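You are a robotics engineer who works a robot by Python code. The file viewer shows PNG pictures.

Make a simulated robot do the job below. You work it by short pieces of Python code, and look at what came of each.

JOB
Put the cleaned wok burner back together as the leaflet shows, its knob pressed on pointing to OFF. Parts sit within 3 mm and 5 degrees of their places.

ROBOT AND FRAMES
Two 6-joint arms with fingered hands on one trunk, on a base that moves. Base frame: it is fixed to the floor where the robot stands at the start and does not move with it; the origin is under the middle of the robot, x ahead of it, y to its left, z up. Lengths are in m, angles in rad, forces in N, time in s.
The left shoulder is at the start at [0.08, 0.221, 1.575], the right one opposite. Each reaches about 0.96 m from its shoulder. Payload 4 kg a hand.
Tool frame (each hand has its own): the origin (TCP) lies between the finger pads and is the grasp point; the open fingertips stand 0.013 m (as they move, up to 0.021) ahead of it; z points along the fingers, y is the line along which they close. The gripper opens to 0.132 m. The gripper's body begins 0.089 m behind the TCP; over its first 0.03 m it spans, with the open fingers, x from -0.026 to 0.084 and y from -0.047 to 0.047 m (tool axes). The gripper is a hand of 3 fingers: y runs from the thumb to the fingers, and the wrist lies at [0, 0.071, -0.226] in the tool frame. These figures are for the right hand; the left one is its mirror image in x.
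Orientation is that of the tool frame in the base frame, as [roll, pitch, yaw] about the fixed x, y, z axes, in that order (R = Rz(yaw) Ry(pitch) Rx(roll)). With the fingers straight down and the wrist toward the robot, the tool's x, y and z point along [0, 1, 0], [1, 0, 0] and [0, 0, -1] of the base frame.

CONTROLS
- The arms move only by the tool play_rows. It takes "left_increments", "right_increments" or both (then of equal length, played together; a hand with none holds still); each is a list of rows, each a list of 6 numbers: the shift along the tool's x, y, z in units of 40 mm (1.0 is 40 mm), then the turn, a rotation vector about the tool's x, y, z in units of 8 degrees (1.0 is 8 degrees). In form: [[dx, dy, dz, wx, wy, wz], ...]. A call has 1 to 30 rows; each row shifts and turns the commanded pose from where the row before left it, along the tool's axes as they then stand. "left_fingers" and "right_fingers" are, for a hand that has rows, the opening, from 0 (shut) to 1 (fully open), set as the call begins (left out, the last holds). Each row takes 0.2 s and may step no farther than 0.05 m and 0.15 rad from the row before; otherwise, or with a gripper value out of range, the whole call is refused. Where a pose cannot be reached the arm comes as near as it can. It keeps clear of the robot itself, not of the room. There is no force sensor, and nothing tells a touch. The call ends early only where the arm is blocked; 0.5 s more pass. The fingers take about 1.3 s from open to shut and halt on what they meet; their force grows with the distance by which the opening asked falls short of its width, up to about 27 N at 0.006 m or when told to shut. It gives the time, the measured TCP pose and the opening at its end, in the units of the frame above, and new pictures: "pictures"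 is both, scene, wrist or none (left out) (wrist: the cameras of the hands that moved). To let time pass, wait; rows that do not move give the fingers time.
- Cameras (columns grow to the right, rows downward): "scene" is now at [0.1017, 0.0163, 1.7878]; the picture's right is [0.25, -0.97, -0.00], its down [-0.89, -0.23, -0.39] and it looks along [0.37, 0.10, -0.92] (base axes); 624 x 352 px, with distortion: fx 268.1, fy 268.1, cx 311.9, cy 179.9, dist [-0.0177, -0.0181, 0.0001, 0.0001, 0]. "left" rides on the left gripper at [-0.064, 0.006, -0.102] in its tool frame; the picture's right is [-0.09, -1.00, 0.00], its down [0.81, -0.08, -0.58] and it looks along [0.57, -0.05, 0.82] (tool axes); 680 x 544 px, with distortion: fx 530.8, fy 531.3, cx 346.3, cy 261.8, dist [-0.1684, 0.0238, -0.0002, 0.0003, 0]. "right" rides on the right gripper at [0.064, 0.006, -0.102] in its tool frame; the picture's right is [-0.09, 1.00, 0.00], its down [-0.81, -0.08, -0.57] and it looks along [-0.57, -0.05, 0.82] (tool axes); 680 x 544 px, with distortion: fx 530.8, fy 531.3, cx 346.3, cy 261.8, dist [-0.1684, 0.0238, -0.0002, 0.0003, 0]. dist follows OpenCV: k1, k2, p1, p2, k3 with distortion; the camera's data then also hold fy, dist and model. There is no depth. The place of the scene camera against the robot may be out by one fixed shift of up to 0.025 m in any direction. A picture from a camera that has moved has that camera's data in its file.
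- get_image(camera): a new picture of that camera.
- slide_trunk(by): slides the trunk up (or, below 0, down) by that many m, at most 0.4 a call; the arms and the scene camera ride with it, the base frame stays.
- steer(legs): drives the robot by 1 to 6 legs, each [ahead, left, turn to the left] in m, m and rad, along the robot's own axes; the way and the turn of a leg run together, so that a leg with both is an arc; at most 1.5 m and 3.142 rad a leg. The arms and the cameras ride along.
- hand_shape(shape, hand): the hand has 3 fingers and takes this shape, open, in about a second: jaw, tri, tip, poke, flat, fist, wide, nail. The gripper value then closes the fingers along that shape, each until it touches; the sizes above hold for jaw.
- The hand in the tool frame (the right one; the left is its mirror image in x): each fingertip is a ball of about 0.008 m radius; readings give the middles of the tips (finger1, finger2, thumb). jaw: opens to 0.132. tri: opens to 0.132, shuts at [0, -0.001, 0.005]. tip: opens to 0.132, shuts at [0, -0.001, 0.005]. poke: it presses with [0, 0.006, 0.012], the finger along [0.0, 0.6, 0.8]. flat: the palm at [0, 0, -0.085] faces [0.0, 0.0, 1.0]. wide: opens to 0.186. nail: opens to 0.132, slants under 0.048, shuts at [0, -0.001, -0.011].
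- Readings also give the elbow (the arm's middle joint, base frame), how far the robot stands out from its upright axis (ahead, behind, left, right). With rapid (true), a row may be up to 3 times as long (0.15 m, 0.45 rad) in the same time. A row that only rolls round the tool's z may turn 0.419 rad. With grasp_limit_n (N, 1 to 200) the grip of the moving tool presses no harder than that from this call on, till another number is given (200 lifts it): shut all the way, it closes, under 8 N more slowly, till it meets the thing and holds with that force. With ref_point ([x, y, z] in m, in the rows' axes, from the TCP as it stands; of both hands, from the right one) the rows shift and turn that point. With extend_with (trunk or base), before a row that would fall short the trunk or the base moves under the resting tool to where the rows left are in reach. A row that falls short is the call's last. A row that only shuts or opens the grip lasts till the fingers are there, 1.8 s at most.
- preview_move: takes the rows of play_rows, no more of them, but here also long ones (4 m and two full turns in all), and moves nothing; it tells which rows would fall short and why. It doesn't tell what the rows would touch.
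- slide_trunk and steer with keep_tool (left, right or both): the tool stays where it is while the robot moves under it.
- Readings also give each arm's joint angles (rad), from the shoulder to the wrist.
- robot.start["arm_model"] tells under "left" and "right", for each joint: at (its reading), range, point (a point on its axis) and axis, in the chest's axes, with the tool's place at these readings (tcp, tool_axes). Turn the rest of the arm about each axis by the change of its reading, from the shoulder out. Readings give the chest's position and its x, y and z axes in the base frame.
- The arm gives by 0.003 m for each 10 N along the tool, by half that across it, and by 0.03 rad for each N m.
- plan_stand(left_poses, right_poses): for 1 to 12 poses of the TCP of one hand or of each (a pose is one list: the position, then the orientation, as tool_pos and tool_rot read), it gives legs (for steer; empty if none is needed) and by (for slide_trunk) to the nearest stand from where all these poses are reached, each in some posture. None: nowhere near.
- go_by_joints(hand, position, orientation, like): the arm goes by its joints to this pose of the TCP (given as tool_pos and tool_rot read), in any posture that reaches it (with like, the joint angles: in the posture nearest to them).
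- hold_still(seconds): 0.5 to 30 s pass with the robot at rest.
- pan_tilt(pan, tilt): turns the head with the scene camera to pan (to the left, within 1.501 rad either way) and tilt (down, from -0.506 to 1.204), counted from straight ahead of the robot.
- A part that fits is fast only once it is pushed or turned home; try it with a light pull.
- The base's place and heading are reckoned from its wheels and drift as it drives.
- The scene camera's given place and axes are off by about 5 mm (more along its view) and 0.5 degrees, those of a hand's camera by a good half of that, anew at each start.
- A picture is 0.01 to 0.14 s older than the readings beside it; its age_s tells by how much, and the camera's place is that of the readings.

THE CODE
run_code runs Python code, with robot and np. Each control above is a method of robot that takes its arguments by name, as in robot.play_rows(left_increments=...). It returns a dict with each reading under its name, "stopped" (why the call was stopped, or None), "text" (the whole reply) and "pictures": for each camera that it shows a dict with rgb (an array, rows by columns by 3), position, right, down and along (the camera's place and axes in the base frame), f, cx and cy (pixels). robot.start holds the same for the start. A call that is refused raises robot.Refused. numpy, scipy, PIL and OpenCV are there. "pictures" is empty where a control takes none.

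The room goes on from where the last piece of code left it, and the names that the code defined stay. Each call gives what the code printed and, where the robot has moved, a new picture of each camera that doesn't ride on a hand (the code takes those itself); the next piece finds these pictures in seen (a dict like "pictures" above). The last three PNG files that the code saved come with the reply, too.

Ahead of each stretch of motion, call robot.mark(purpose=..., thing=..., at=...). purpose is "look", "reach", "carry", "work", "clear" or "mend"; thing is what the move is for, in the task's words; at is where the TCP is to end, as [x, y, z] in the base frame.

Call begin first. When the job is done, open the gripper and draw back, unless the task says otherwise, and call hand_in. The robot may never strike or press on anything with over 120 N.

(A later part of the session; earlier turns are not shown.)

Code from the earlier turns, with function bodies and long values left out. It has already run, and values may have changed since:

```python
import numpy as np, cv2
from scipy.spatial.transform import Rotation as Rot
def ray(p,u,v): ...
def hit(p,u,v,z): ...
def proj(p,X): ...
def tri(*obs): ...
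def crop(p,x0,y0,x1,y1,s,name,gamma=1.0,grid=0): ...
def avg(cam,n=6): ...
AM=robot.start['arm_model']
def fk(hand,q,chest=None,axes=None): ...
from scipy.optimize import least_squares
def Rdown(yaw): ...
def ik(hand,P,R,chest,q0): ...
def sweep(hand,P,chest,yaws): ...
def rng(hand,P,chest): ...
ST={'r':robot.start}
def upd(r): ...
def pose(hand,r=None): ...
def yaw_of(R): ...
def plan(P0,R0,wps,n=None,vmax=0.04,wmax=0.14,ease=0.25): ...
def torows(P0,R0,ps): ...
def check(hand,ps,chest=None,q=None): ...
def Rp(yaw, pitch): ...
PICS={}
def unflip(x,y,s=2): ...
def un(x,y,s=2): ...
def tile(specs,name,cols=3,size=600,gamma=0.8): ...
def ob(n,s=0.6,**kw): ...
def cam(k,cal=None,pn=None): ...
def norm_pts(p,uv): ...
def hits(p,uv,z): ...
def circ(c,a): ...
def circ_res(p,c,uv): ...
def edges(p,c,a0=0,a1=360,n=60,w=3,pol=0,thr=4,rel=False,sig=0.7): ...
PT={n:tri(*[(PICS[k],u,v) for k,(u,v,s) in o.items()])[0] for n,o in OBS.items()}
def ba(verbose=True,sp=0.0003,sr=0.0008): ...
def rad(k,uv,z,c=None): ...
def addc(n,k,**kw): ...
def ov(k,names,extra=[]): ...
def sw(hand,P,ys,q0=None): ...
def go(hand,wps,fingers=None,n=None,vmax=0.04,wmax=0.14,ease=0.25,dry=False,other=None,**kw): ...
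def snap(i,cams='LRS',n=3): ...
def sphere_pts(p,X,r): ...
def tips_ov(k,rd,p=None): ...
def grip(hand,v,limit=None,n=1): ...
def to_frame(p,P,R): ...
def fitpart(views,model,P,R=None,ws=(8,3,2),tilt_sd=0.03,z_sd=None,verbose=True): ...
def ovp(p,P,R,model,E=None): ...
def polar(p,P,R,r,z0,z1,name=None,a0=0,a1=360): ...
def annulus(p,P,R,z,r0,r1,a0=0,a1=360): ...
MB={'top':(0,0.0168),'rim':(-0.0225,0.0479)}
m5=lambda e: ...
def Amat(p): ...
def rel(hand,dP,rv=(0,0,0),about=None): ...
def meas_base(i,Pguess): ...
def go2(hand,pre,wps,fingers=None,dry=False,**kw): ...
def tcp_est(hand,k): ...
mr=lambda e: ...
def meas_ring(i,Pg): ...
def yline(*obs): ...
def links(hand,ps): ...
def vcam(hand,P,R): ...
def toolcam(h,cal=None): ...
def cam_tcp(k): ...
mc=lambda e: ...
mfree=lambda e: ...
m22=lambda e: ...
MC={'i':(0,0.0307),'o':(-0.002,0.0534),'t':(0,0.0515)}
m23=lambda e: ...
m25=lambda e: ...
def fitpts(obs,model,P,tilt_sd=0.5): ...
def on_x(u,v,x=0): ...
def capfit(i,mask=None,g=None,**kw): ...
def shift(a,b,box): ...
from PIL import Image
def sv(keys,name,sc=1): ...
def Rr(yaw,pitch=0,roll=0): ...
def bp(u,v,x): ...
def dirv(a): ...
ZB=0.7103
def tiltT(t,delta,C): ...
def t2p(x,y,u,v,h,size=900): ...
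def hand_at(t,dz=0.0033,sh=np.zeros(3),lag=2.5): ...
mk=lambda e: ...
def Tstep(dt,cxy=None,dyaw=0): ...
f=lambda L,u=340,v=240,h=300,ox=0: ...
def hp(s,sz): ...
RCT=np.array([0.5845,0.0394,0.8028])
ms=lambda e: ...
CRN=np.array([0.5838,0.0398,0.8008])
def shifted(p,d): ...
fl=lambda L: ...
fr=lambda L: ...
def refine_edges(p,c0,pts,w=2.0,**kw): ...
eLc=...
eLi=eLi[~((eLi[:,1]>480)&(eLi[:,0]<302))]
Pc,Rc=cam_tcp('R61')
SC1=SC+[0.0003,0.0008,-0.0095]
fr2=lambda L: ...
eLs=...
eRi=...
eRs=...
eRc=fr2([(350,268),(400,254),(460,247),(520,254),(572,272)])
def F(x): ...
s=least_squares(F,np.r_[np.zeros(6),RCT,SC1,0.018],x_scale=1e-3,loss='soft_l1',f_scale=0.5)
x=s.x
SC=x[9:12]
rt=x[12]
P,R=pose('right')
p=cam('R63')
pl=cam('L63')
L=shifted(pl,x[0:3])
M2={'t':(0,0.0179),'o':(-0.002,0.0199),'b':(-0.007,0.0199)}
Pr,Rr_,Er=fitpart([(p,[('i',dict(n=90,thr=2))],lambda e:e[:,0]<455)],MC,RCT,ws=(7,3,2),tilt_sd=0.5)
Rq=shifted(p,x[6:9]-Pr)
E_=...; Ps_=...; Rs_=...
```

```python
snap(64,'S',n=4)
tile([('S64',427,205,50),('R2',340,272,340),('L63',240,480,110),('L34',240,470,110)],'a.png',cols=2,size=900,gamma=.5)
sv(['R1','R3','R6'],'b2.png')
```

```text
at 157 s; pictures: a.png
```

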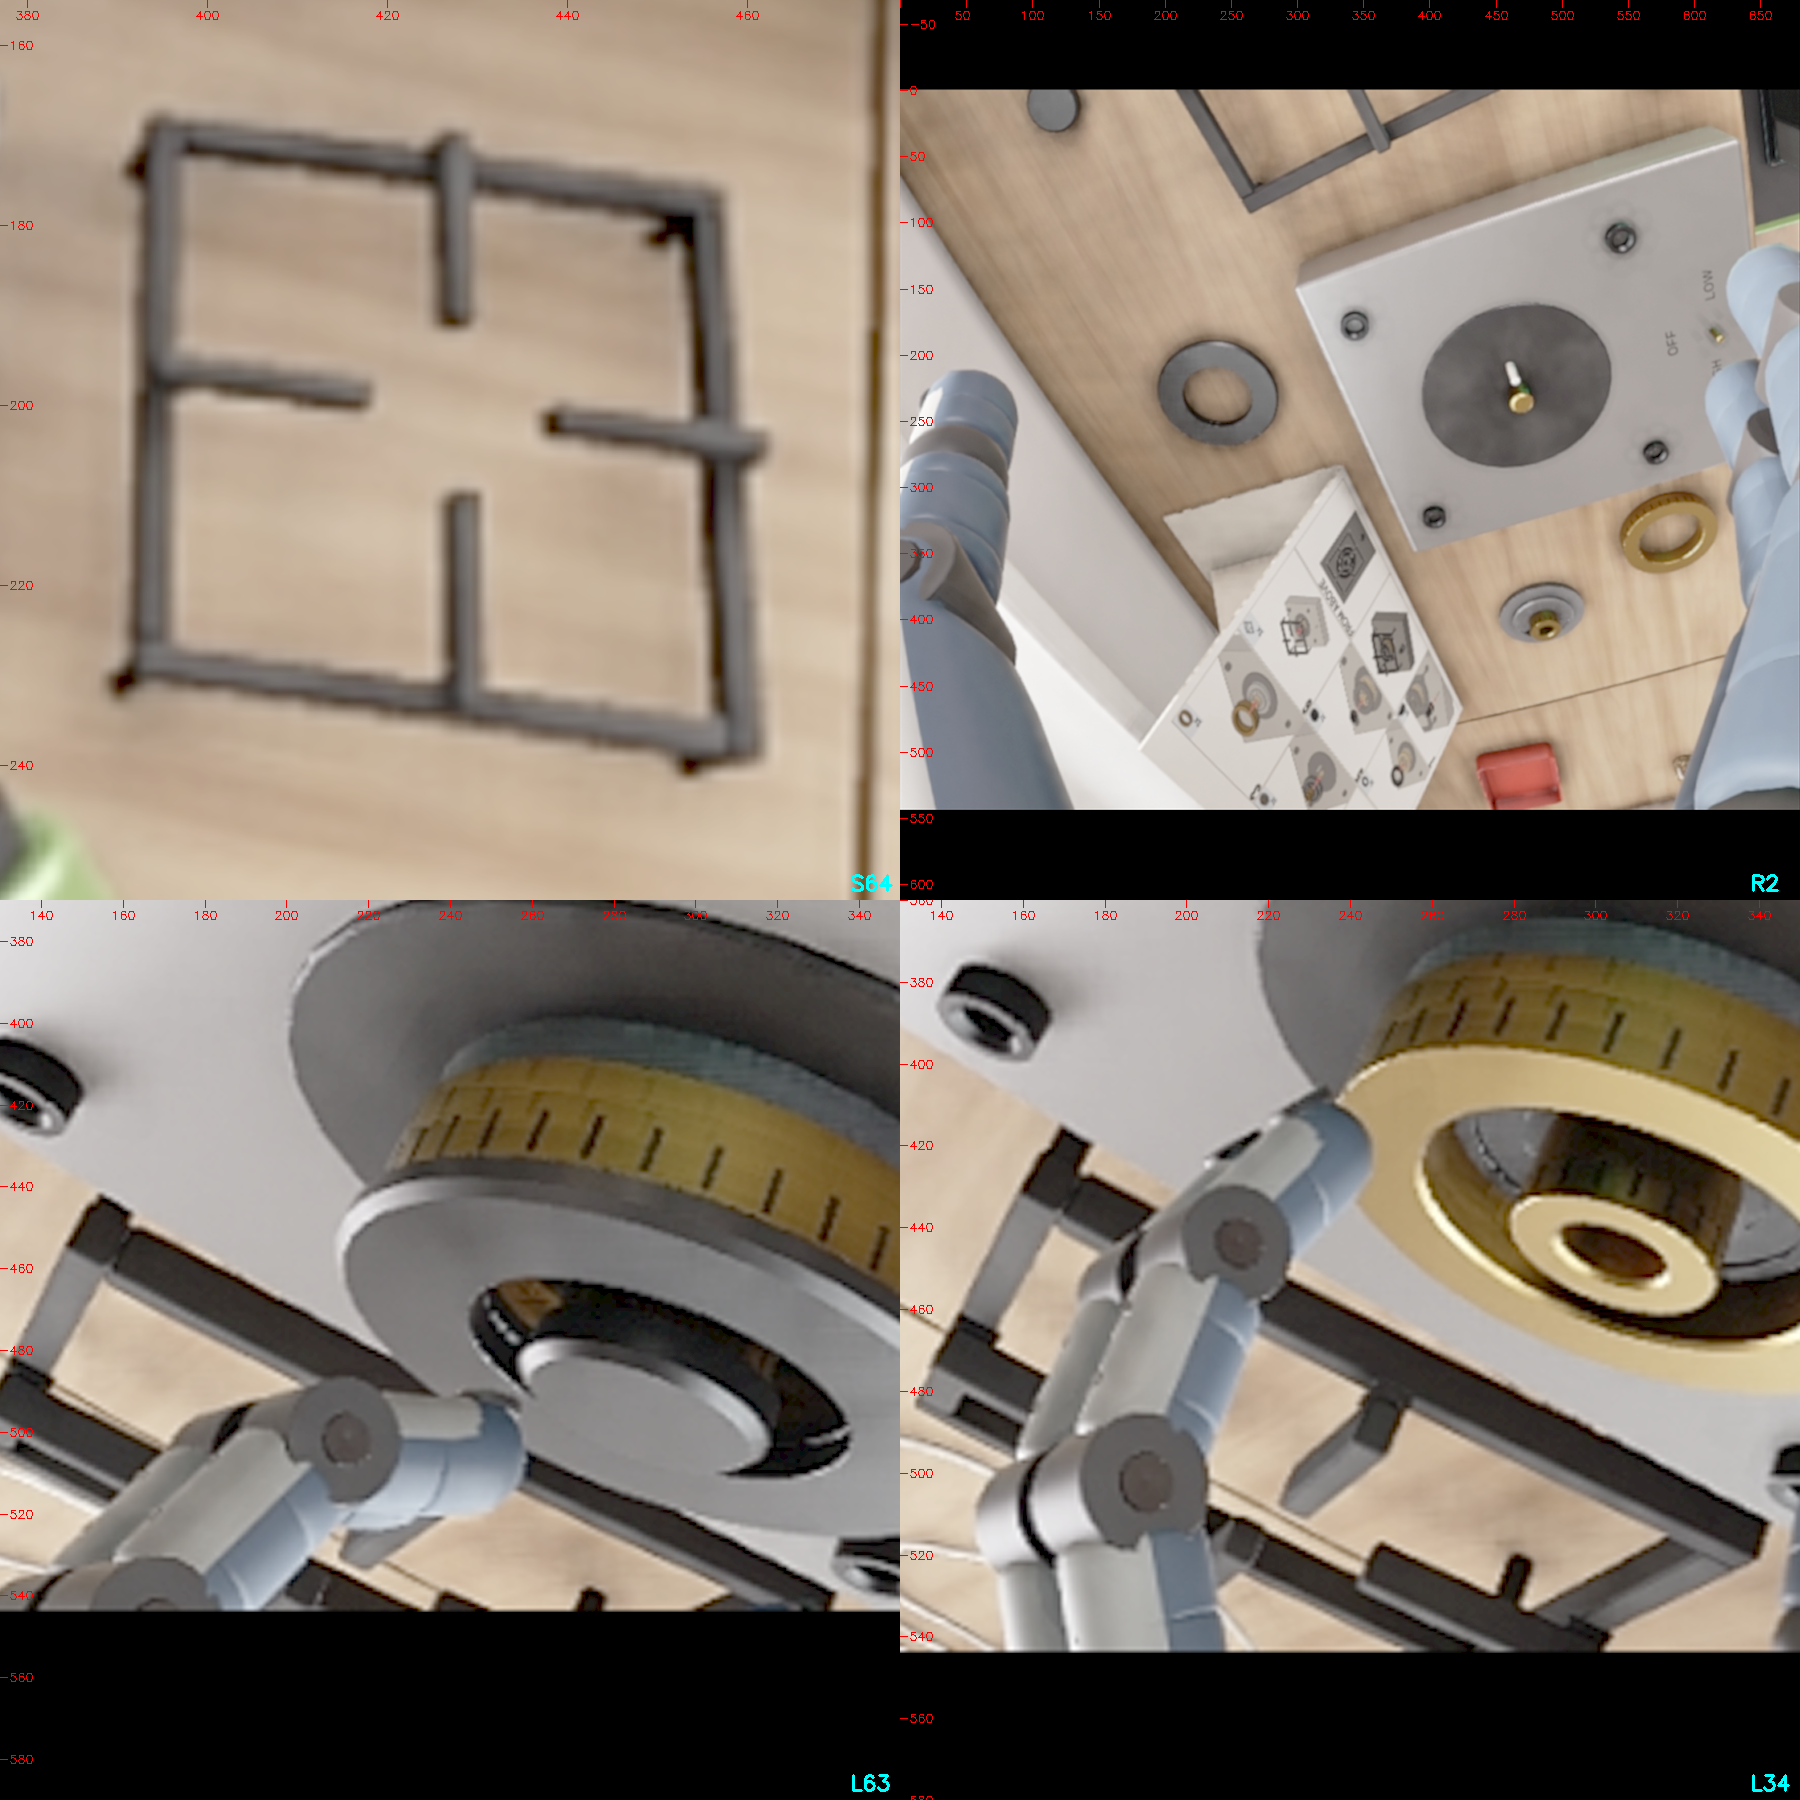

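View /workdir/runs/start0/b2.png

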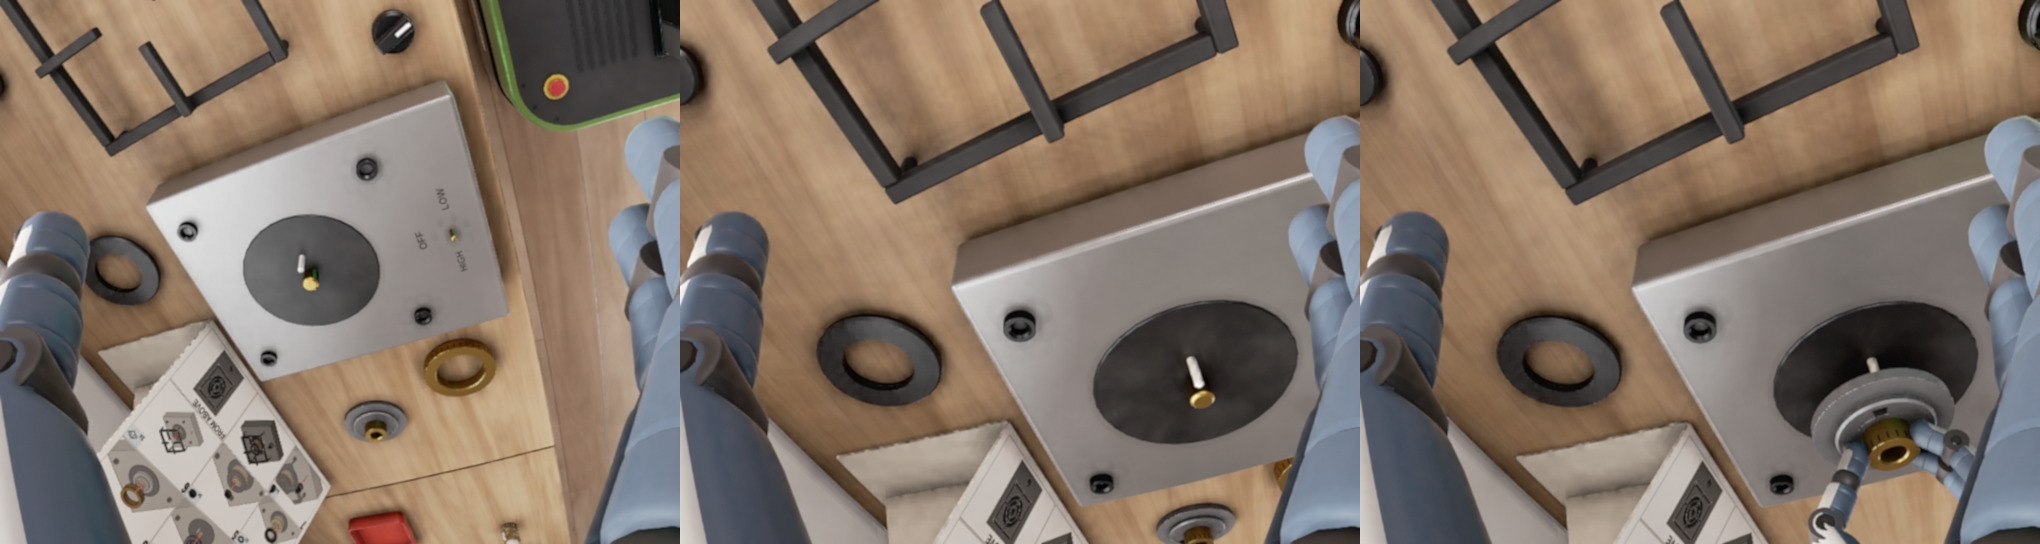

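```python
print({k:(np.round(v,4) if not isinstance(v,dict) else v) for k,v in PT.items()})
tile([('R3',330,110,130),('R3',120,60,70),('L34',250,490,45),('L34',165,455,45)],'a.png',cols=2,size=900,gamma=.4)
```

```text
{'jet': array([0.5833, 0.0398, 0.7884]), 'ign': array([0.5835, 0.0144, 0.7935]), 'ign0': array([0.5835, 0.0143, 0.7712]), 'spin': array([0.4262, 0.0388, 0.7833]), 'sBR': array([ 0.6816, -0.0578,  0.7762]), 'sFR': array([ 0.4856, -0.0583,  0.7763]), 'sFL': array([0.4851, 0.1374, 0.7759]), 'sBL': array([0.681 , 0.138 , 0.7764]), 'leaf': array([0.7496, 0.5168, 0.7178]), 'hBL': array([0.7111, 0.178 , 0.7676]), 'hBR': array([ 0.7119, -0.0974,  0.766 ]), 'hFR': array([ 0.3912, -0.0997,  0.766 ]), 'btop': array([0.619 , 0.3722, 0.7399]), 'ringc': array([0.4689, 0.2949, 0.7266]), 'tBL': array([ 0.722 , -0.1561,  0.7536]), 'tFL': array([ 0.5177, -0.1785,  0.7538]), 'aB1': array([ 0.7301, -0.2588,  0.7764]), 'aL0': array([ 0.627 , -0.2389,  0.7685]), 'aL1': array([ 0.6198, -0.1674,  0.7705])}
at 157 s; pictures: a.png
```

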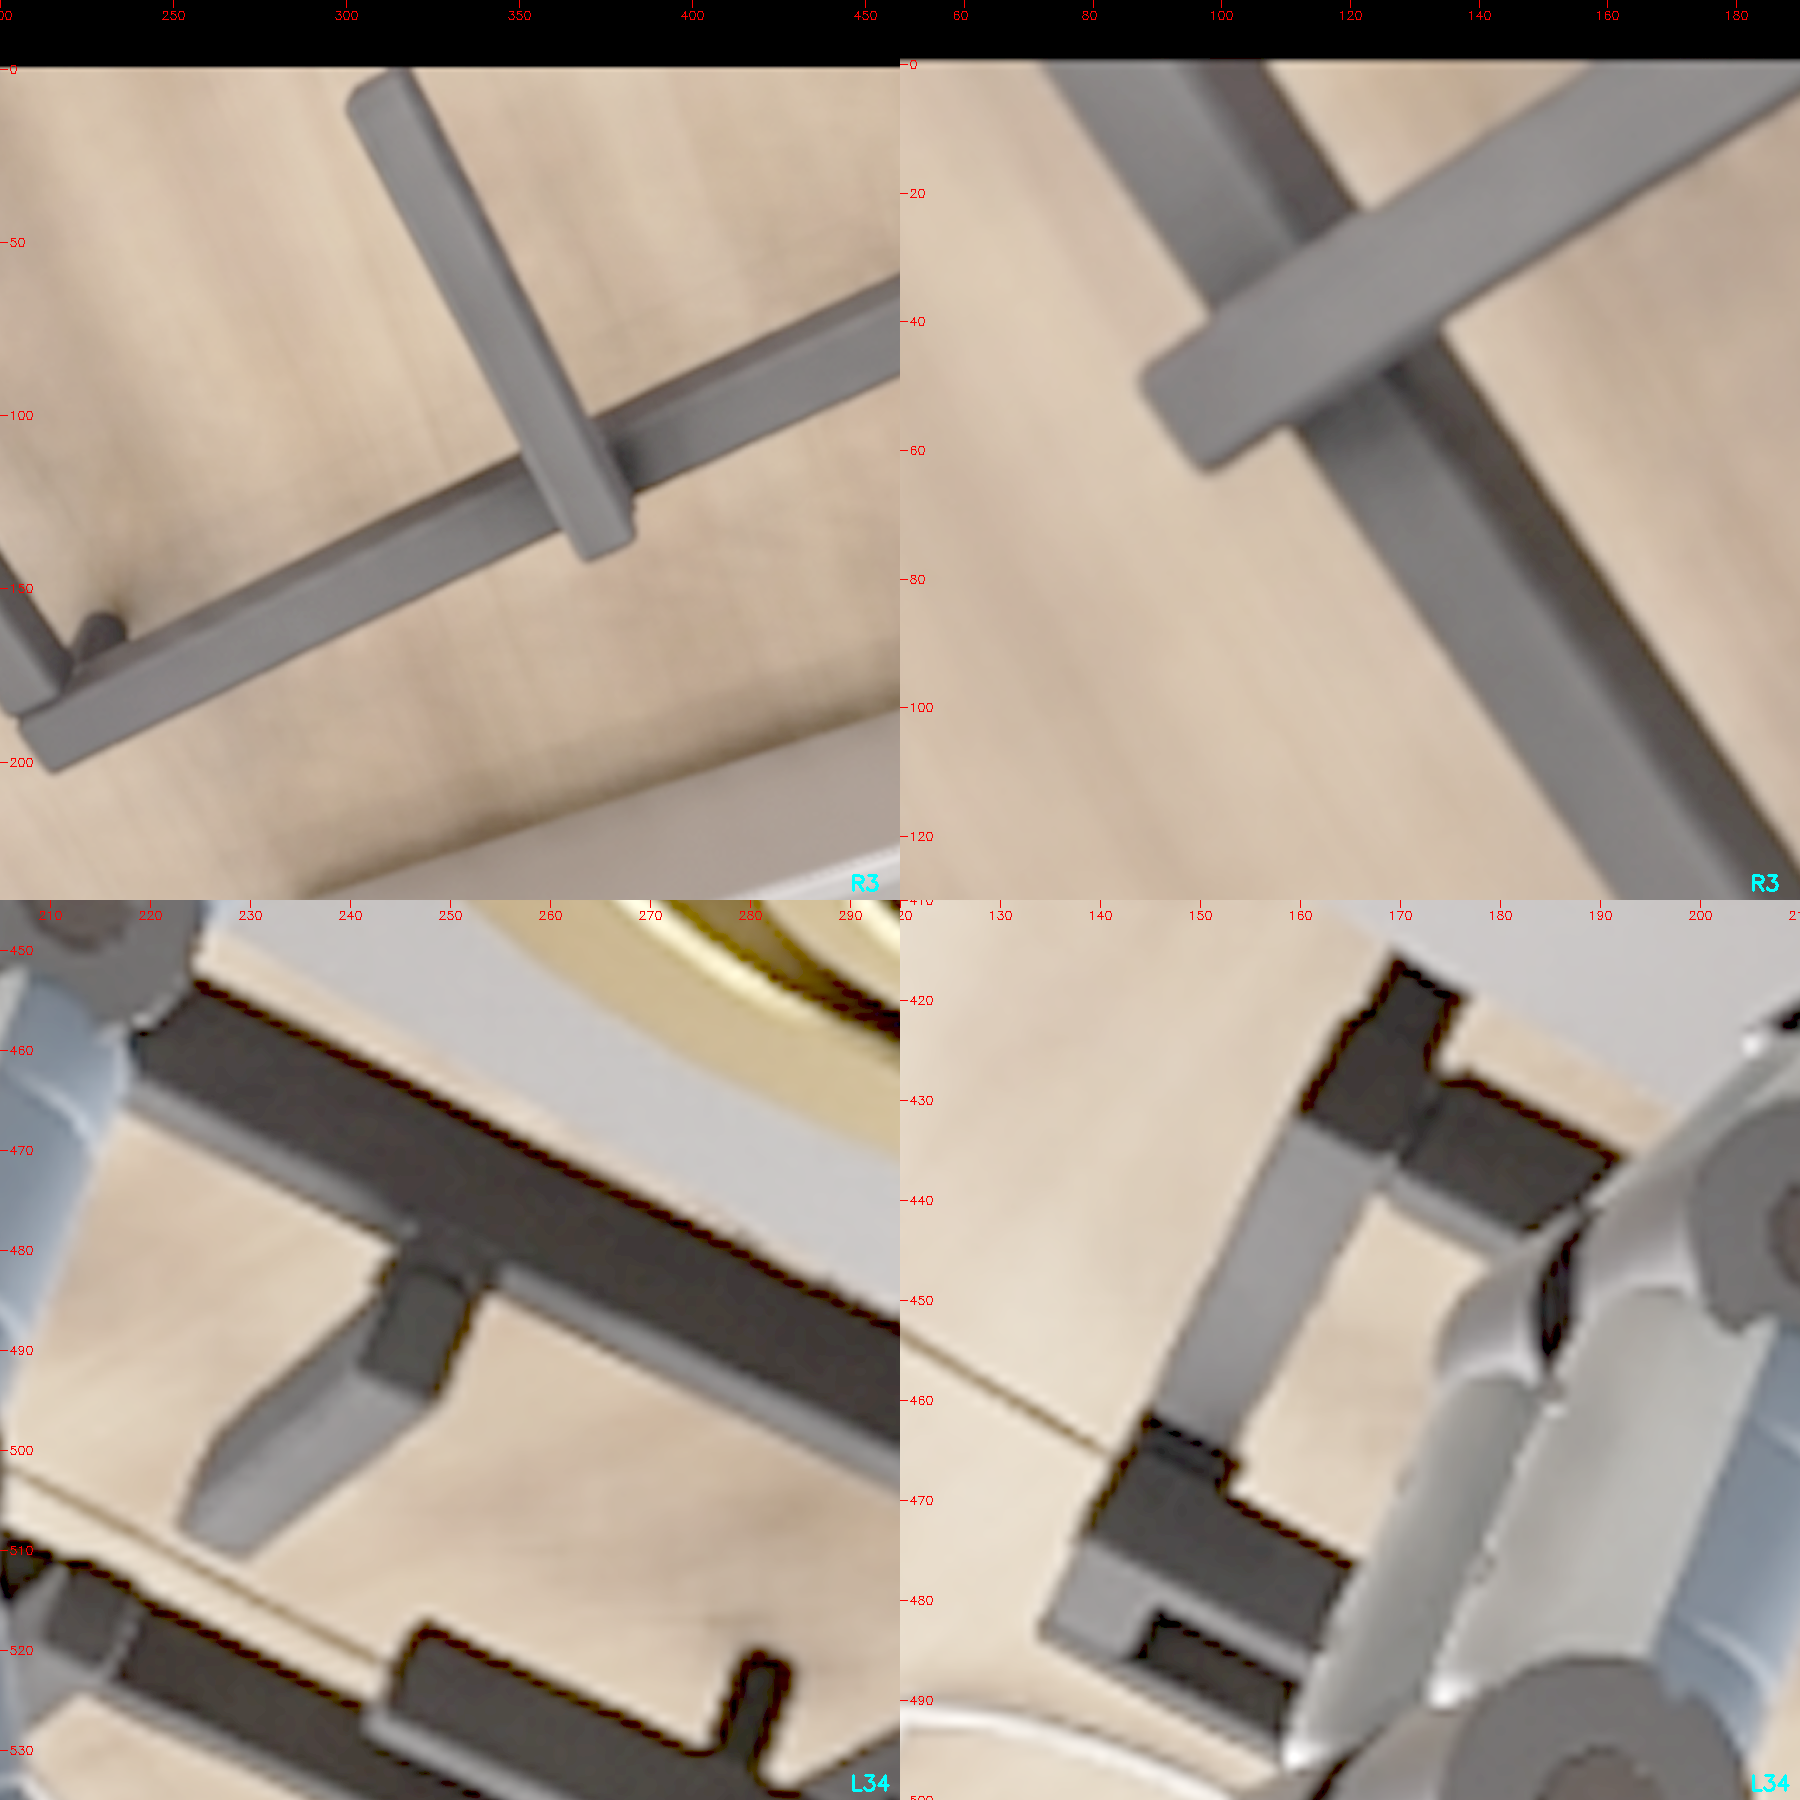

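```python
def TW(par,X):
    c,s=np.cos(par['yaw']),np.sin(par['yaw']);X=np.atleast_2d(X)
    return np.c_[par['cx']+c*X[:,0]-s*X[:,1],par['cy']+s*X[:,0]+c*X[:,1],ZB+X[:,2]]
names=['cx','cy','yaw','a','w','zf','hf','wa','za','ha','ri','ro']
x0=np.array([0.631,-0.270,np.radians(6.3),0.098,0.010,0.0434,0.010,0.008,0.060,0.010,0.031,0.103])
A1=lambda X,Y:t2p(X,Y,330,110,130);A2=lambda X,Y:t2p(X-900,Y,120,60,70);A3=lambda X,Y:t2p(X,Y-900,250,490,45);A4=lambda X,Y:t2p(X-900,Y-900,165,455,45)
A5=lambda X,Y:t2p(X,Y,427,205,50)
OB=[('R3',A1(347,103),'[wa/2,ri,za]'),('R3',A1(404,68),'[-wa/2,ri,za]'),('R3',A1(588,562),'[wa/2,ro,za]'),('R3',A1(636,540),'[-wa/2,ro,za]'),
('R3',A1(52,773),'[a+w/2,a+w/2,zf]'),('R3',A1(18,722),'[a+w/2,a-w/2,zf]'),('R3',A1(103,632),'[a,a,0.001]'),
('R3',A2(1138,378),'[ro,-wa/2,za]'),('R3',A2(1208,474),'[ro,wa/2,za]'),
('L34',A3(358,1365),'[-wa/2,ro,za]'),('L34',A3(438,1400),'[wa/2,ro,za]'),('L34',A3(392,1262),'[-wa/2,ro,za-ha]'),('L34',A3(465,1292),'[wa/2,ro,za-ha]'),
('L34',A3(178,1522),'[-wa/2,ri,za]'),('L34',A3(240,1560),'[wa/2,ri,za]'),('L34',A3(385,1712),'[ri,wa/2,za]'),('L34',A3(422,1622),'[ri,wa/2,za-ha]'),('L34',A3(765,1655),'[a,-a,0.0]'),
('L34',A4(1300,1115),'[-a-w/2,a+w/2,zf]'),('L34',A4(1392,1155),'[-a+w/2,a+w/2,zf]'),('L34',A4(1343,1018),'[-a-w/2,a+w/2,zf-hf]'),('L34',A4(1037,1533),'[-ro,-wa/2,za]'),('L34',A4(1085,1440),'[-ro,wa/2,za]'),
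('S64',A5(148,120),'[a+w/2,a+w/2,zf]'),('S64',A5(722,190),'[a+w/2,-a-w/2,zf]'),('S64',A5(763,758),'[-a-w/2,-a-w/2,zf]'),('S64',A5(133,672),'[-a-w/2,a+w/2,zf]'),
('S64',A5(768,445),'[0,-ro,za]'),('S64',A5(452,132),'[ro,0,za]'),('S64',A5(463,493),'[-ri,0,za]'),('S64',A5(372,397),'[0,ri,za]')]
def rotcam(p,e):
    q=dict(p);Q=Rot.from_rotvec(e[3:]).as_matrix();q['position']=np.array(p['position'])+e[:3]
    for k in('right','down','along'): q[k]=Q@np.array(p[k])
    return q
CK={'R3':0,'L34':1,'S64':2};C0_={k:cam(k) for k in CK}
def F(x):
    par=dict(zip(names,x[:12]));out=[]
    cs={k:rotcam(C0_[k],x[12+6*i:18+6*i]) for k,i in CK.items()}
    for k,uv,ex in OB: out.append((proj(cs[k],TW(par,eval(ex,{},par)))[0]-uv)/(0.4 if k[0]=='S' else 0.6))
    out+=[x[12:24]/np.tile([.0008]*3+[.001]*3,2),x[24:]/np.array([.015]*3+[.01]*3),[(x[3]-0.098)/0.0003]]
    return np.concatenate(out)
s=least_squares(F,np.r_[x0,np.zeros(18)],x_scale=1e-3,loss='soft_l1')
TV=dict(zip(names,s.x[:12]));print({k:round(v,4) for k,v in TV.items()},np.degrees(TV['yaw']),s.fun[:2*len(OB)].round(1),s.x[12:].round(4))
CS={k:rotcam(C0_[k],s.x[12+6*i:18+6*i]) for k,i in CK.items()}
def box_edges(lo,hi,n=12):
    pts=[]
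    for ax in range(3):
        o=[i for i in range(3) if i!=ax]
        for u in(0,1):
            for v in(0,1):
                m=max(2,int((hi[ax]-lo[ax])/0.004));X=np.zeros((m,3));X[:,ax]=np.linspace(lo[ax],hi[ax],m);X[:,o[0]]=(lo,hi)[u][o[0]];X[:,o[1]]=(lo,hi)[v][o[1]];pts.append(X)
    return np.vstack(pts)
def triv_pts(t):
    base=np.vstack([box_edges([-t['a']-t['w']/2,t['a']-t['w']/2,t['zf']-t['hf']],[t['a']+t['w']/2,t['a']+t['w']/2,t['zf']]),box_edges([-t['wa']/2,t['ri'],t['za']-t['ha']],[t['wa']/2,t['ro'],t['za']]),
      np.array([[t['a']+0.004*np.cos(b),t['a']+0.004*np.sin(b),0] for b in np.linspace(0,6.28,12)])])
    return np.vstack([base@Rot.from_euler('z',90*i,degrees=True).as_matrix().T for i in range(4)])
W=TW(TV,triv_pts(TV))
tile([(CS['R3'],320,150,260,[(proj(CS['R3'],W),(0,255,0))]),(CS['L34'],240,470,120,[(proj(CS['L34'],W),(0,255,0))])],'a.png',cols=2,size=900,gamma=.5)
```

```text
{'cx': np.float64(0.6305), 'cy': np.float64(-0.2702), 'yaw': np.float64(0.1079), 'a': np.float64(0.098), 'w': np.float64(0.0105), 'zf': np.float64(0.0423), 'hf': np.float64(0.0106), 'wa': np.float64(0.0084), 'za': np.float64(0.0594), 'ha': np.float64(0.0108), 'ri': np.float64(0.0306), 'ro': np.float64(0.1038)} 6.1839631760526474 [-0.3 -0.3 -0.3  2.  -0.6  0.6  1.4 -0.3  0.2 -0.5 -0.3  0.3  1.4 -0.4  0.4 -0.1 -0.8 -0.6  0.6 -0.7 -0.1 -0.4  1.8  0.3  2.1  1.4 -0.9  0.2  0.1
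 -0.6  0.1 -1.3 -0.3 -0.6  0.4 -0.1 -1.2 -1.5 -0.8  0.2 -0.1 -0.   4.7  1.7 -1.7 13.9  0.4 -0.6 -0.3  0.2 -0.2  0.2  0.6  0.5 -0.1  0.3  0.2  0.2
  0.  -0.3 -0.5 -0.8] [-0.0002 -0.0004 -0.0003 -0.0002  0.0004 -0.0001  0.0002  0.0005 -0.0005  0.0005  0.0004  0.0004  0.0165 -0.0113 -0.0052  0.0039 -0.0032 -0.0049]
at 157 s; pictures: a.png
```

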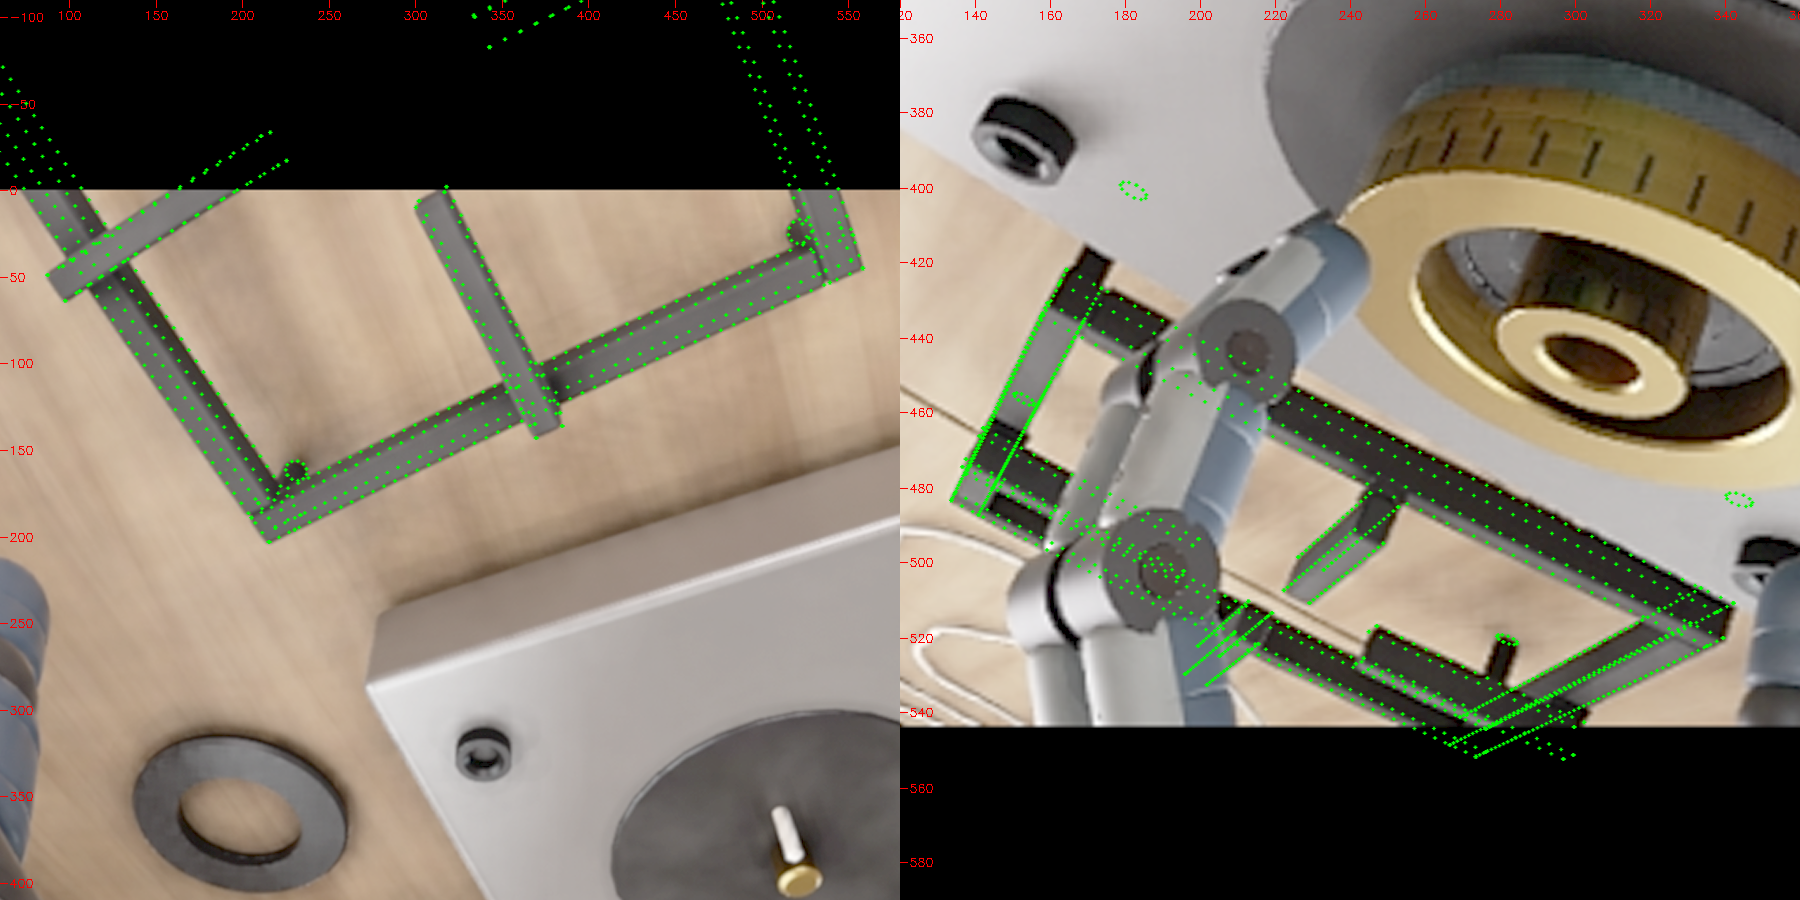

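```python
ch=np.array(ST['r']['chest position'])
qR=np.array([0.2,0.0,0,1.8,-0.2,-1.3,-2.8]);qL=np.array([0.8,0.2,0,1.6,0.3,-1.3,2.0])
print(AM['left']['range'],ST['r']['left_joint angles'])
HOBC=np.array([0.5833,0.0398])
GP=lambda t,r,z:TW(t,[0,r,z])[0]
PR=GP(TV,-0.068,0.057);PL=GP(TV,0.068,0.057);print(PR,PL)
for pitch in (0,-10,-20,-30):
  for roll in (0,-15,15):
    out=[]
    for yaw in (276,270,264,258,252,246):
        q,e=ik('right',PR,Rr(yaw,pitch,roll),ch,qR);out.append('%d:%s'%(yaw,'%.2f'%q[6] if e<1e-3 else 'x'))
    print(pitch,roll,out)
print('frame bar at hob')
P2=np.array([0.583,-0.058,0.805])
for pitch in (0,-10,10):
  for roll in (0,-20,20):
    out=[]
    for yaw in (180,186,192,198,204):
        q,e=ik('right',P2,Rr(yaw,pitch,roll),ch,np.array([-0.5,0,0,1.9,-0.7,-1.8,-1.2]));out.append('%d:%s'%(yaw,'%.2f'%q[5] if e<1e-3 else 'x'))
    print(pitch,roll,out)
print('left')
q0=np.array(ST['r']['left_joint angles'])
for P in (PL,np.array([0.583,0.108,0.823])):
  for pitch in (0,10,20):
    q,e=ik('left',P,Rr(-86,pitch,0),ch,q0);print(P,pitch,q.round(2),round(e,4))
```

```text
[[-1.8675, 1.8675], [-1.15192, 2.16421], [0.0, 0.0], [0.03491, 2.56563], [-2.86234, 2.86234], [-2.00713, 2.00713], [-3.00197, 3.00197]] [0.314, -0.391, 0.0, 2.354, 0.038, -1.506, -2.897]
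[ 0.63783092 -0.33782763  0.7673    ] [ 0.62318085 -0.20261899  0.7673    ]
0 0 ['276:x', '270:x', '264:x', '258:x', '252:x', '246:-2.98']
0 -15 ['276:x', '270:x', '264:x', '258:x', '252:x', '246:x']
0 15 ['276:x', '270:x', '264:x', '258:x', '252:x', '246:-2.89']
-10 0 ['276:x', '270:x', '264:x', '258:x', '252:x', '246:x']
-10 -15 ['276:x', '270:x', '264:x', '258:x', '252:x', '246:x']
-10 15 ['276:x', '270:x', '264:x', '258:x', '252:x', '246:x']
-20 0 ['276:x', '270:x', '264:x', '258:x', '252:x', '246:x']
-20 -15 ['276:x', '270:x', '264:x', '258:x', '252:x', '246:x']
-20 15 ['276:x', '270:x', '264:x', '258:x', '252:x', '246:x']
-30 0 ['276:x', '270:x', '264:x', '258:x', '252:x', '246:x']
-30 -15 ['276:x', '270:x', '264:x', '258:x', '252:x', '246:x']
-30 15 ['276:x', '270:x', '264:x', '258:x', '252:x', '246:x']
frame bar at hob
0 0 ['180:x', '186:x', '192:x', '198:-2.00', '204:-1.94']
0 -20 ['180:x', '186:-1.99', '192:-1.96', '198:-1.92', '204:-1.88']
0 20 ['180:x', '186:x', '192:x', '198:x', '204:-2.00']
-10 0 ['180:x', '186:x', '192:-1.96', '198:-1.89', '204:-1.82']
-10 -20 ['180:-1.88', '186:-1.84', '192:-1.80', '198:-1.75', '204:-1.71']
-10 20 ['180:x', '186:x', '192:x', '198:x', '204:-1.95']
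10 0 ['180:x', '186:x', '192:x', '198:x', '204:x']
10 -20 ['180:x', '186:x', '192:x', '198:x', '204:x']
10 20 ['180:x', '186:x', '192:x', '198:x', '204:x']
left
[ 0.62318085 -0.20261899  0.7673    ] 0 [-0.96  0.41  0.    1.22 -0.61 -1.28 -2.04] 0.0
[ 0.62318085 -0.20261899  0.7673    ] 10 [-0.92  0.31  0.    1.36 -0.53 -1.17 -2.01] 0.0
[ 0.62318085 -0.20261899  0.7673    ] 20 [-0.87  0.22  0.    1.45 -0.44 -1.03 -1.97] 0.0
[0.583 0.108 0.823] 0 [-0.43 -0.22  0.    2.14 -0.33 -1.31 -2.65] 0.0
[0.583 0.108 0.823] 10 [-0.31 -0.27  0.    2.17 -0.12 -1.2  -2.7 ] 0.0
[0.583 0.108 0.823] 20 [-0.17 -0.31  0.    2.17  0.11 -1.11 -2.78] 0.0
at 157 s; pictures: none, as the robot has not moved
```

```python
def big(keys,name,sc=2.5):
    ims=[PICS[k]['rgb'] for k in keys];im=np.vstack(ims).astype(float);im=(255*(im/255)**0.6).astype(np.uint8)
    Image.fromarray(im).resize((int(im.shape[1]*sc),int(im.shape[0]*sc)),Image.LANCZOS).save(name)
tile([('S0',312,176,312),('S64',312,176,312)],'a.png',cols=1,size=1400,gamma=.55)
for k in ['S0','S1','S64']: print(k,PICS[k]['position'])
q=CS['S64']
for uv in [(268,268),(350,275),(252,320),(357,320)]: print(uv,hit(q,*uv,0.30).round(3),hit(q,*uv,0.20).round(3))
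print('bench edge',hit(q,400,290,ZB),hit(q,470,308,ZB),hit(q,230,250,ZB))
```

```text
S0 [0.1017 0.0163 1.7878]
S1 [0.0994 0.0178 1.7879]
S64 [0.2707 0.0189 1.5522]
(268, 268) [0.341 0.226 0.3  ] [0.346 0.244 0.2  ]
(350, 275) [ 0.402 -0.133  0.3  ] [ 0.412 -0.144  0.2  ]
(252, 320) [0.126 0.227 0.3  ] [0.113 0.245 0.2  ]
(357, 320) [ 0.235 -0.196  0.3  ] [ 0.23  -0.212  0.2  ]
bench edge [ 0.35910422 -0.23538532  0.7103    ] [ 0.35845814 -0.43750566  0.7103    ] [0.34468702 0.28358468 0.7103    ]
at 157 s; pictures: none, as the robot has not moved
```

View /workdir/runs/start0/a.png

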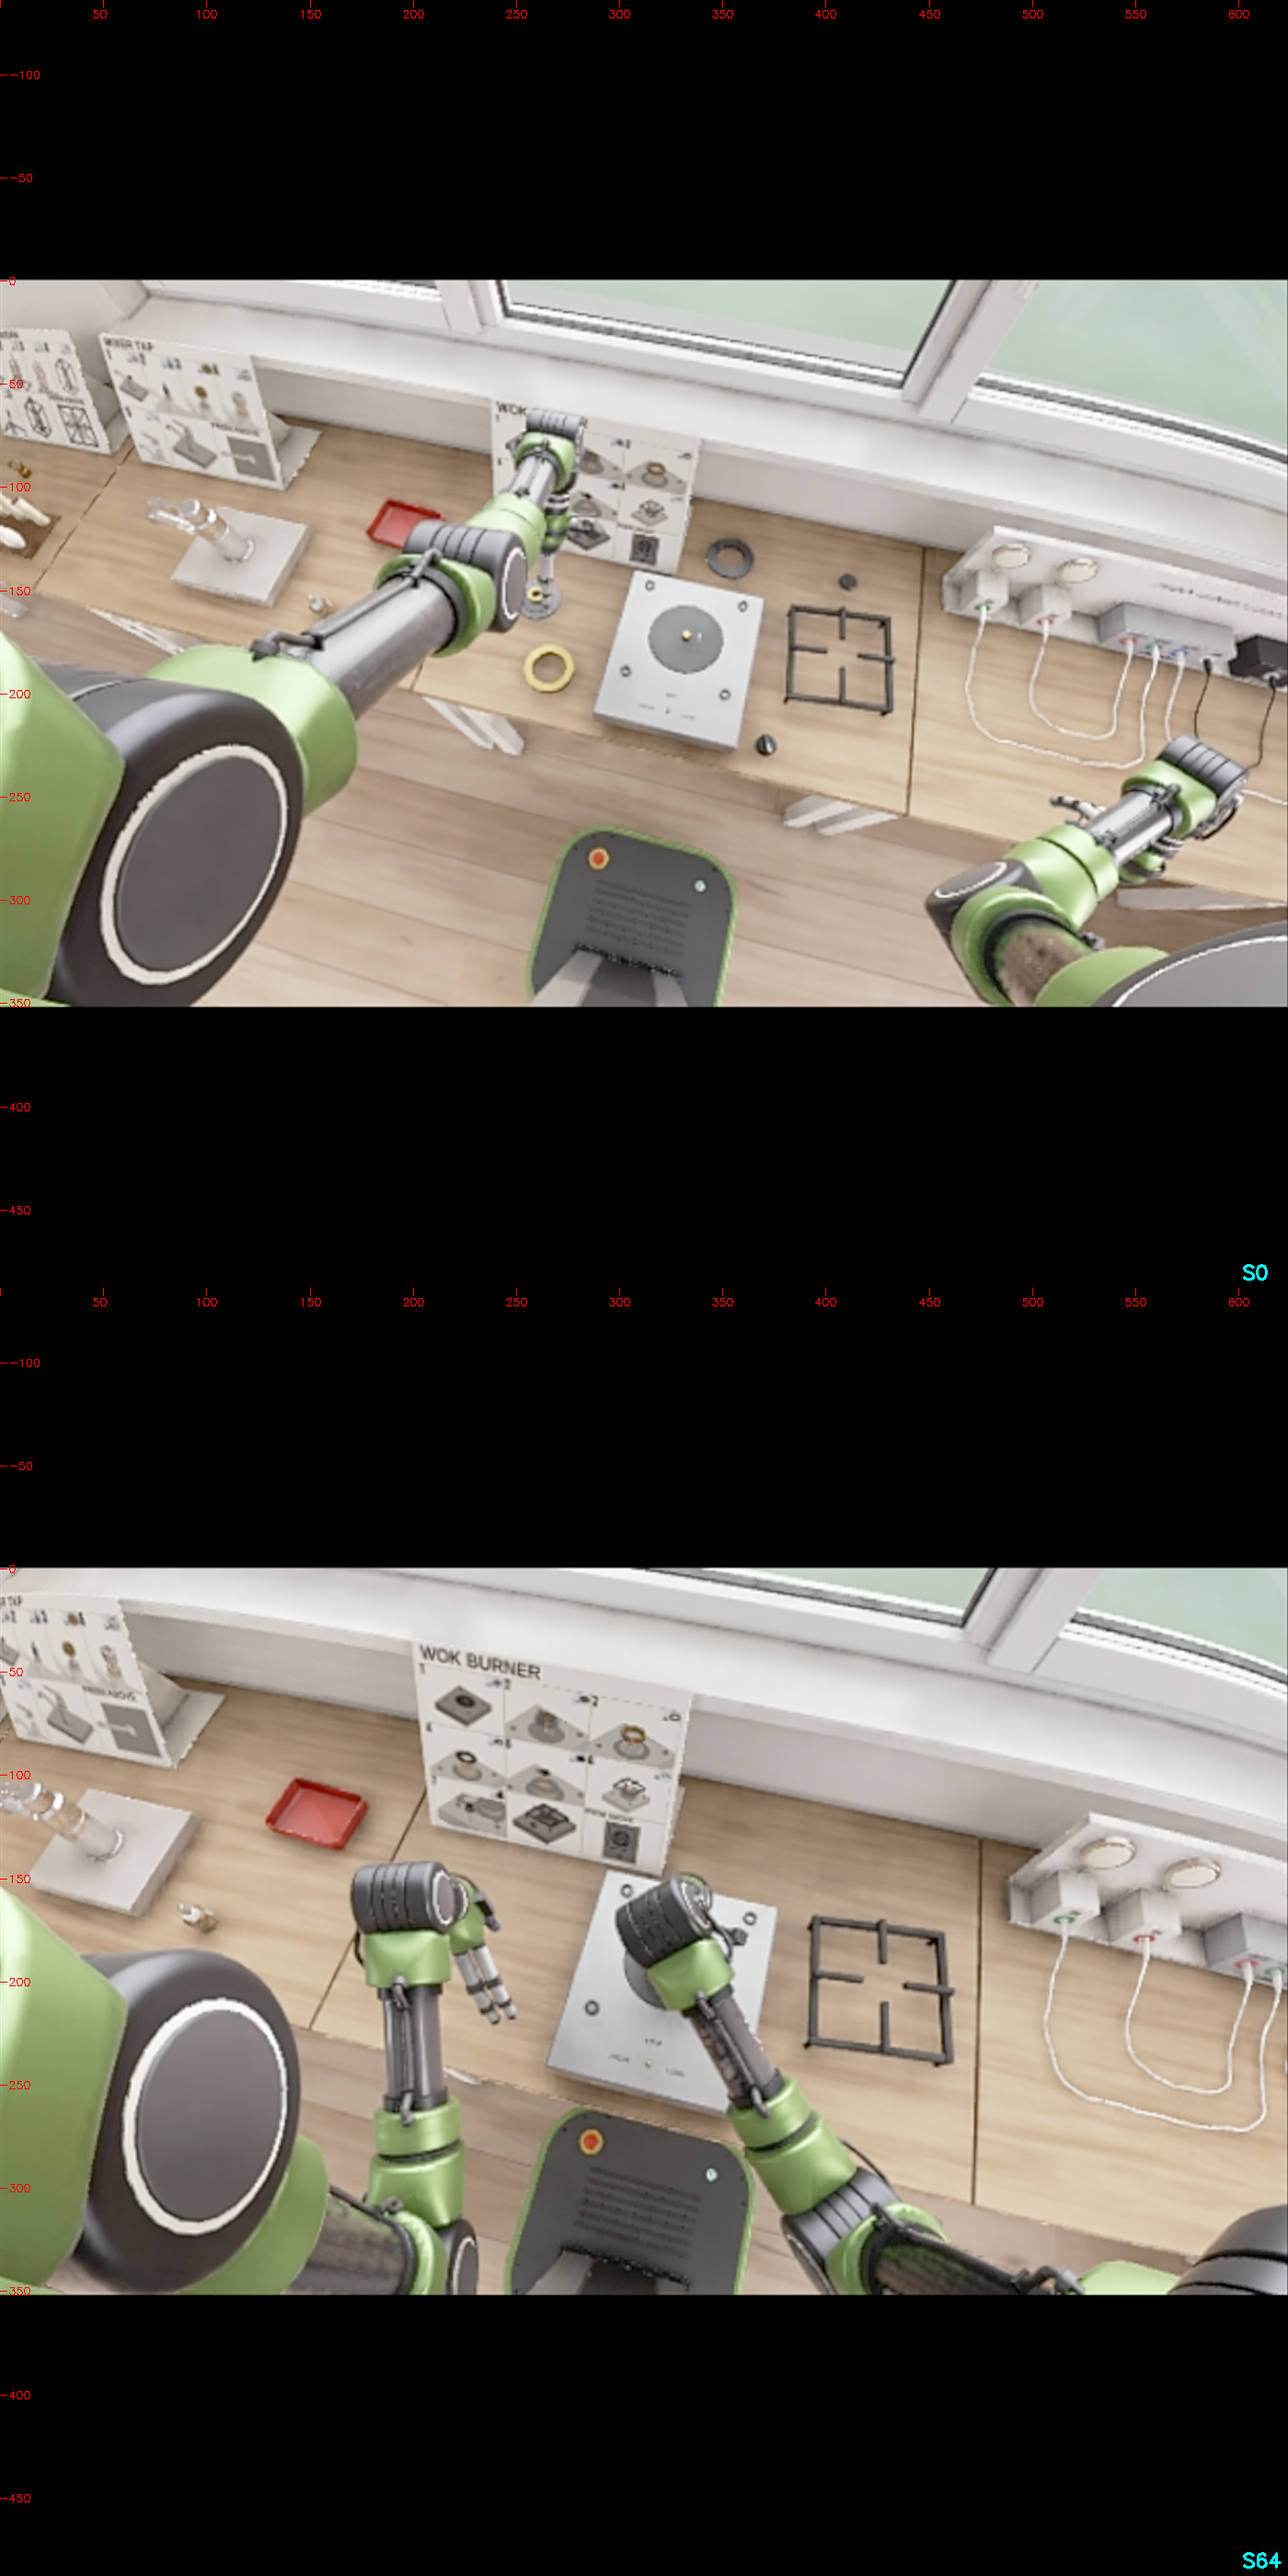

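```python
q=cam('S0')
tile([(q,400,255,40),(q,300,290,70)],'a.png',cols=2,size=900,gamma=.6)
for uv in [(381,252),(383,261),(391,262),(397,263),(402,268),(412,268)]: print(uv,hit(q,*uv,0.0).round(3))
for uv in [(290,265),(330,275),(352,290),(357,308),(256,320),(268,283)]: print(uv,hit(q,*uv,0.3).round(3),hit(q,*uv,0.2).round(3))
PR=GP(TV,-0.067,0.0552);PL=GP(TV,0.067,0.0552)
for dx,dy in [(-0.05,-0.16),(-0.05,-0.19),(-0.05,-0.22),(-0.05,-0.25),(-0.07,-0.27)]:
    c=ch+[dx,dy,0];o=[]
    for pr,pl_ in [(-3,9),(-6,6)]:
        q1,e1=ik('right',PR,Rr(276.2,pr),c,qR);q2,e2=ik('left',PL,Rr(276.2,pl_),c,np.array([-0.5,0,0,1.8,-0.3,-1.3,-2.6]))
        q3,e3=ik('right',PR+[0,0,0.09],Rr(276.2,pr),c,qR)
        o.append((round(q1[6],2),round(e1,3),round(q3[6],2),round(q2[6],2),round(e2,3)))
    print(dx,dy,o)
```

```text
(381, 252) [ 0.449 -0.355  0.   ]
(383, 261) [ 0.396 -0.377  0.   ]
(391, 262) [ 0.403 -0.427  0.   ]
(397, 263) [ 0.406 -0.466  0.   ]
(402, 268) [ 0.383 -0.501  0.   ]
(412, 268) [ 0.399 -0.563  0.   ]
(290, 265) [0.202 0.166 0.3  ] [0.209 0.176 0.2  ]
(330, 275) [ 0.207 -0.052  0.3  ] [ 0.214 -0.056  0.2  ]
(352, 290) [ 0.163 -0.178  0.3  ] [ 0.168 -0.191  0.2  ]
(357, 308) [ 0.087 -0.22   0.3  ] [ 0.086 -0.235  0.2  ]
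(256, 320) [-0.094  0.255  0.3  ] [-0.107  0.271  0.2  ]
(268, 283) [0.087 0.251 0.3  ] [0.085 0.267 0.2  ]
-0.05 -0.16 [(np.float64(-3.0), np.float64(0.024), np.float64(-3.0), np.float64(-2.31), np.float64(0.0)), (np.float64(-3.0), np.float64(0.027), np.float64(-3.0), np.float64(-2.31), np.float64(0.0))]
-0.05 -0.19 [(np.float64(-3.0), np.float64(0.012), np.float64(-3.0), np.float64(-2.38), np.float64(0.0)), (np.float64(-3.0), np.float64(0.015), np.float64(-3.0), np.float64(-2.38), np.float64(0.0))]
-0.05 -0.22 [(np.float64(-3.0), np.float64(0.001), np.float64(-3.0), np.float64(-2.45), np.float64(0.0)), (np.float64(-3.0), np.float64(0.004), np.float64(-3.0), np.float64(-2.45), np.float64(0.0))]
-0.05 -0.25 [(np.float64(-2.92), np.float64(0.0), np.float64(-2.95), np.float64(-2.53), np.float64(0.0)), (np.float64(-2.95), np.float64(0.0), np.float64(-2.95), np.float64(-2.52), np.float64(0.0))]
-0.07 -0.27 [(np.float64(-2.88), np.float64(0.0), np.float64(-2.91), np.float64(-2.6), np.float64(0.0)), (np.float64(-2.91), np.float64(0.0), np.float64(-2.92), np.float64(-2.59), np.float64(0.0))]
at 157 s; pictures: a.png
```

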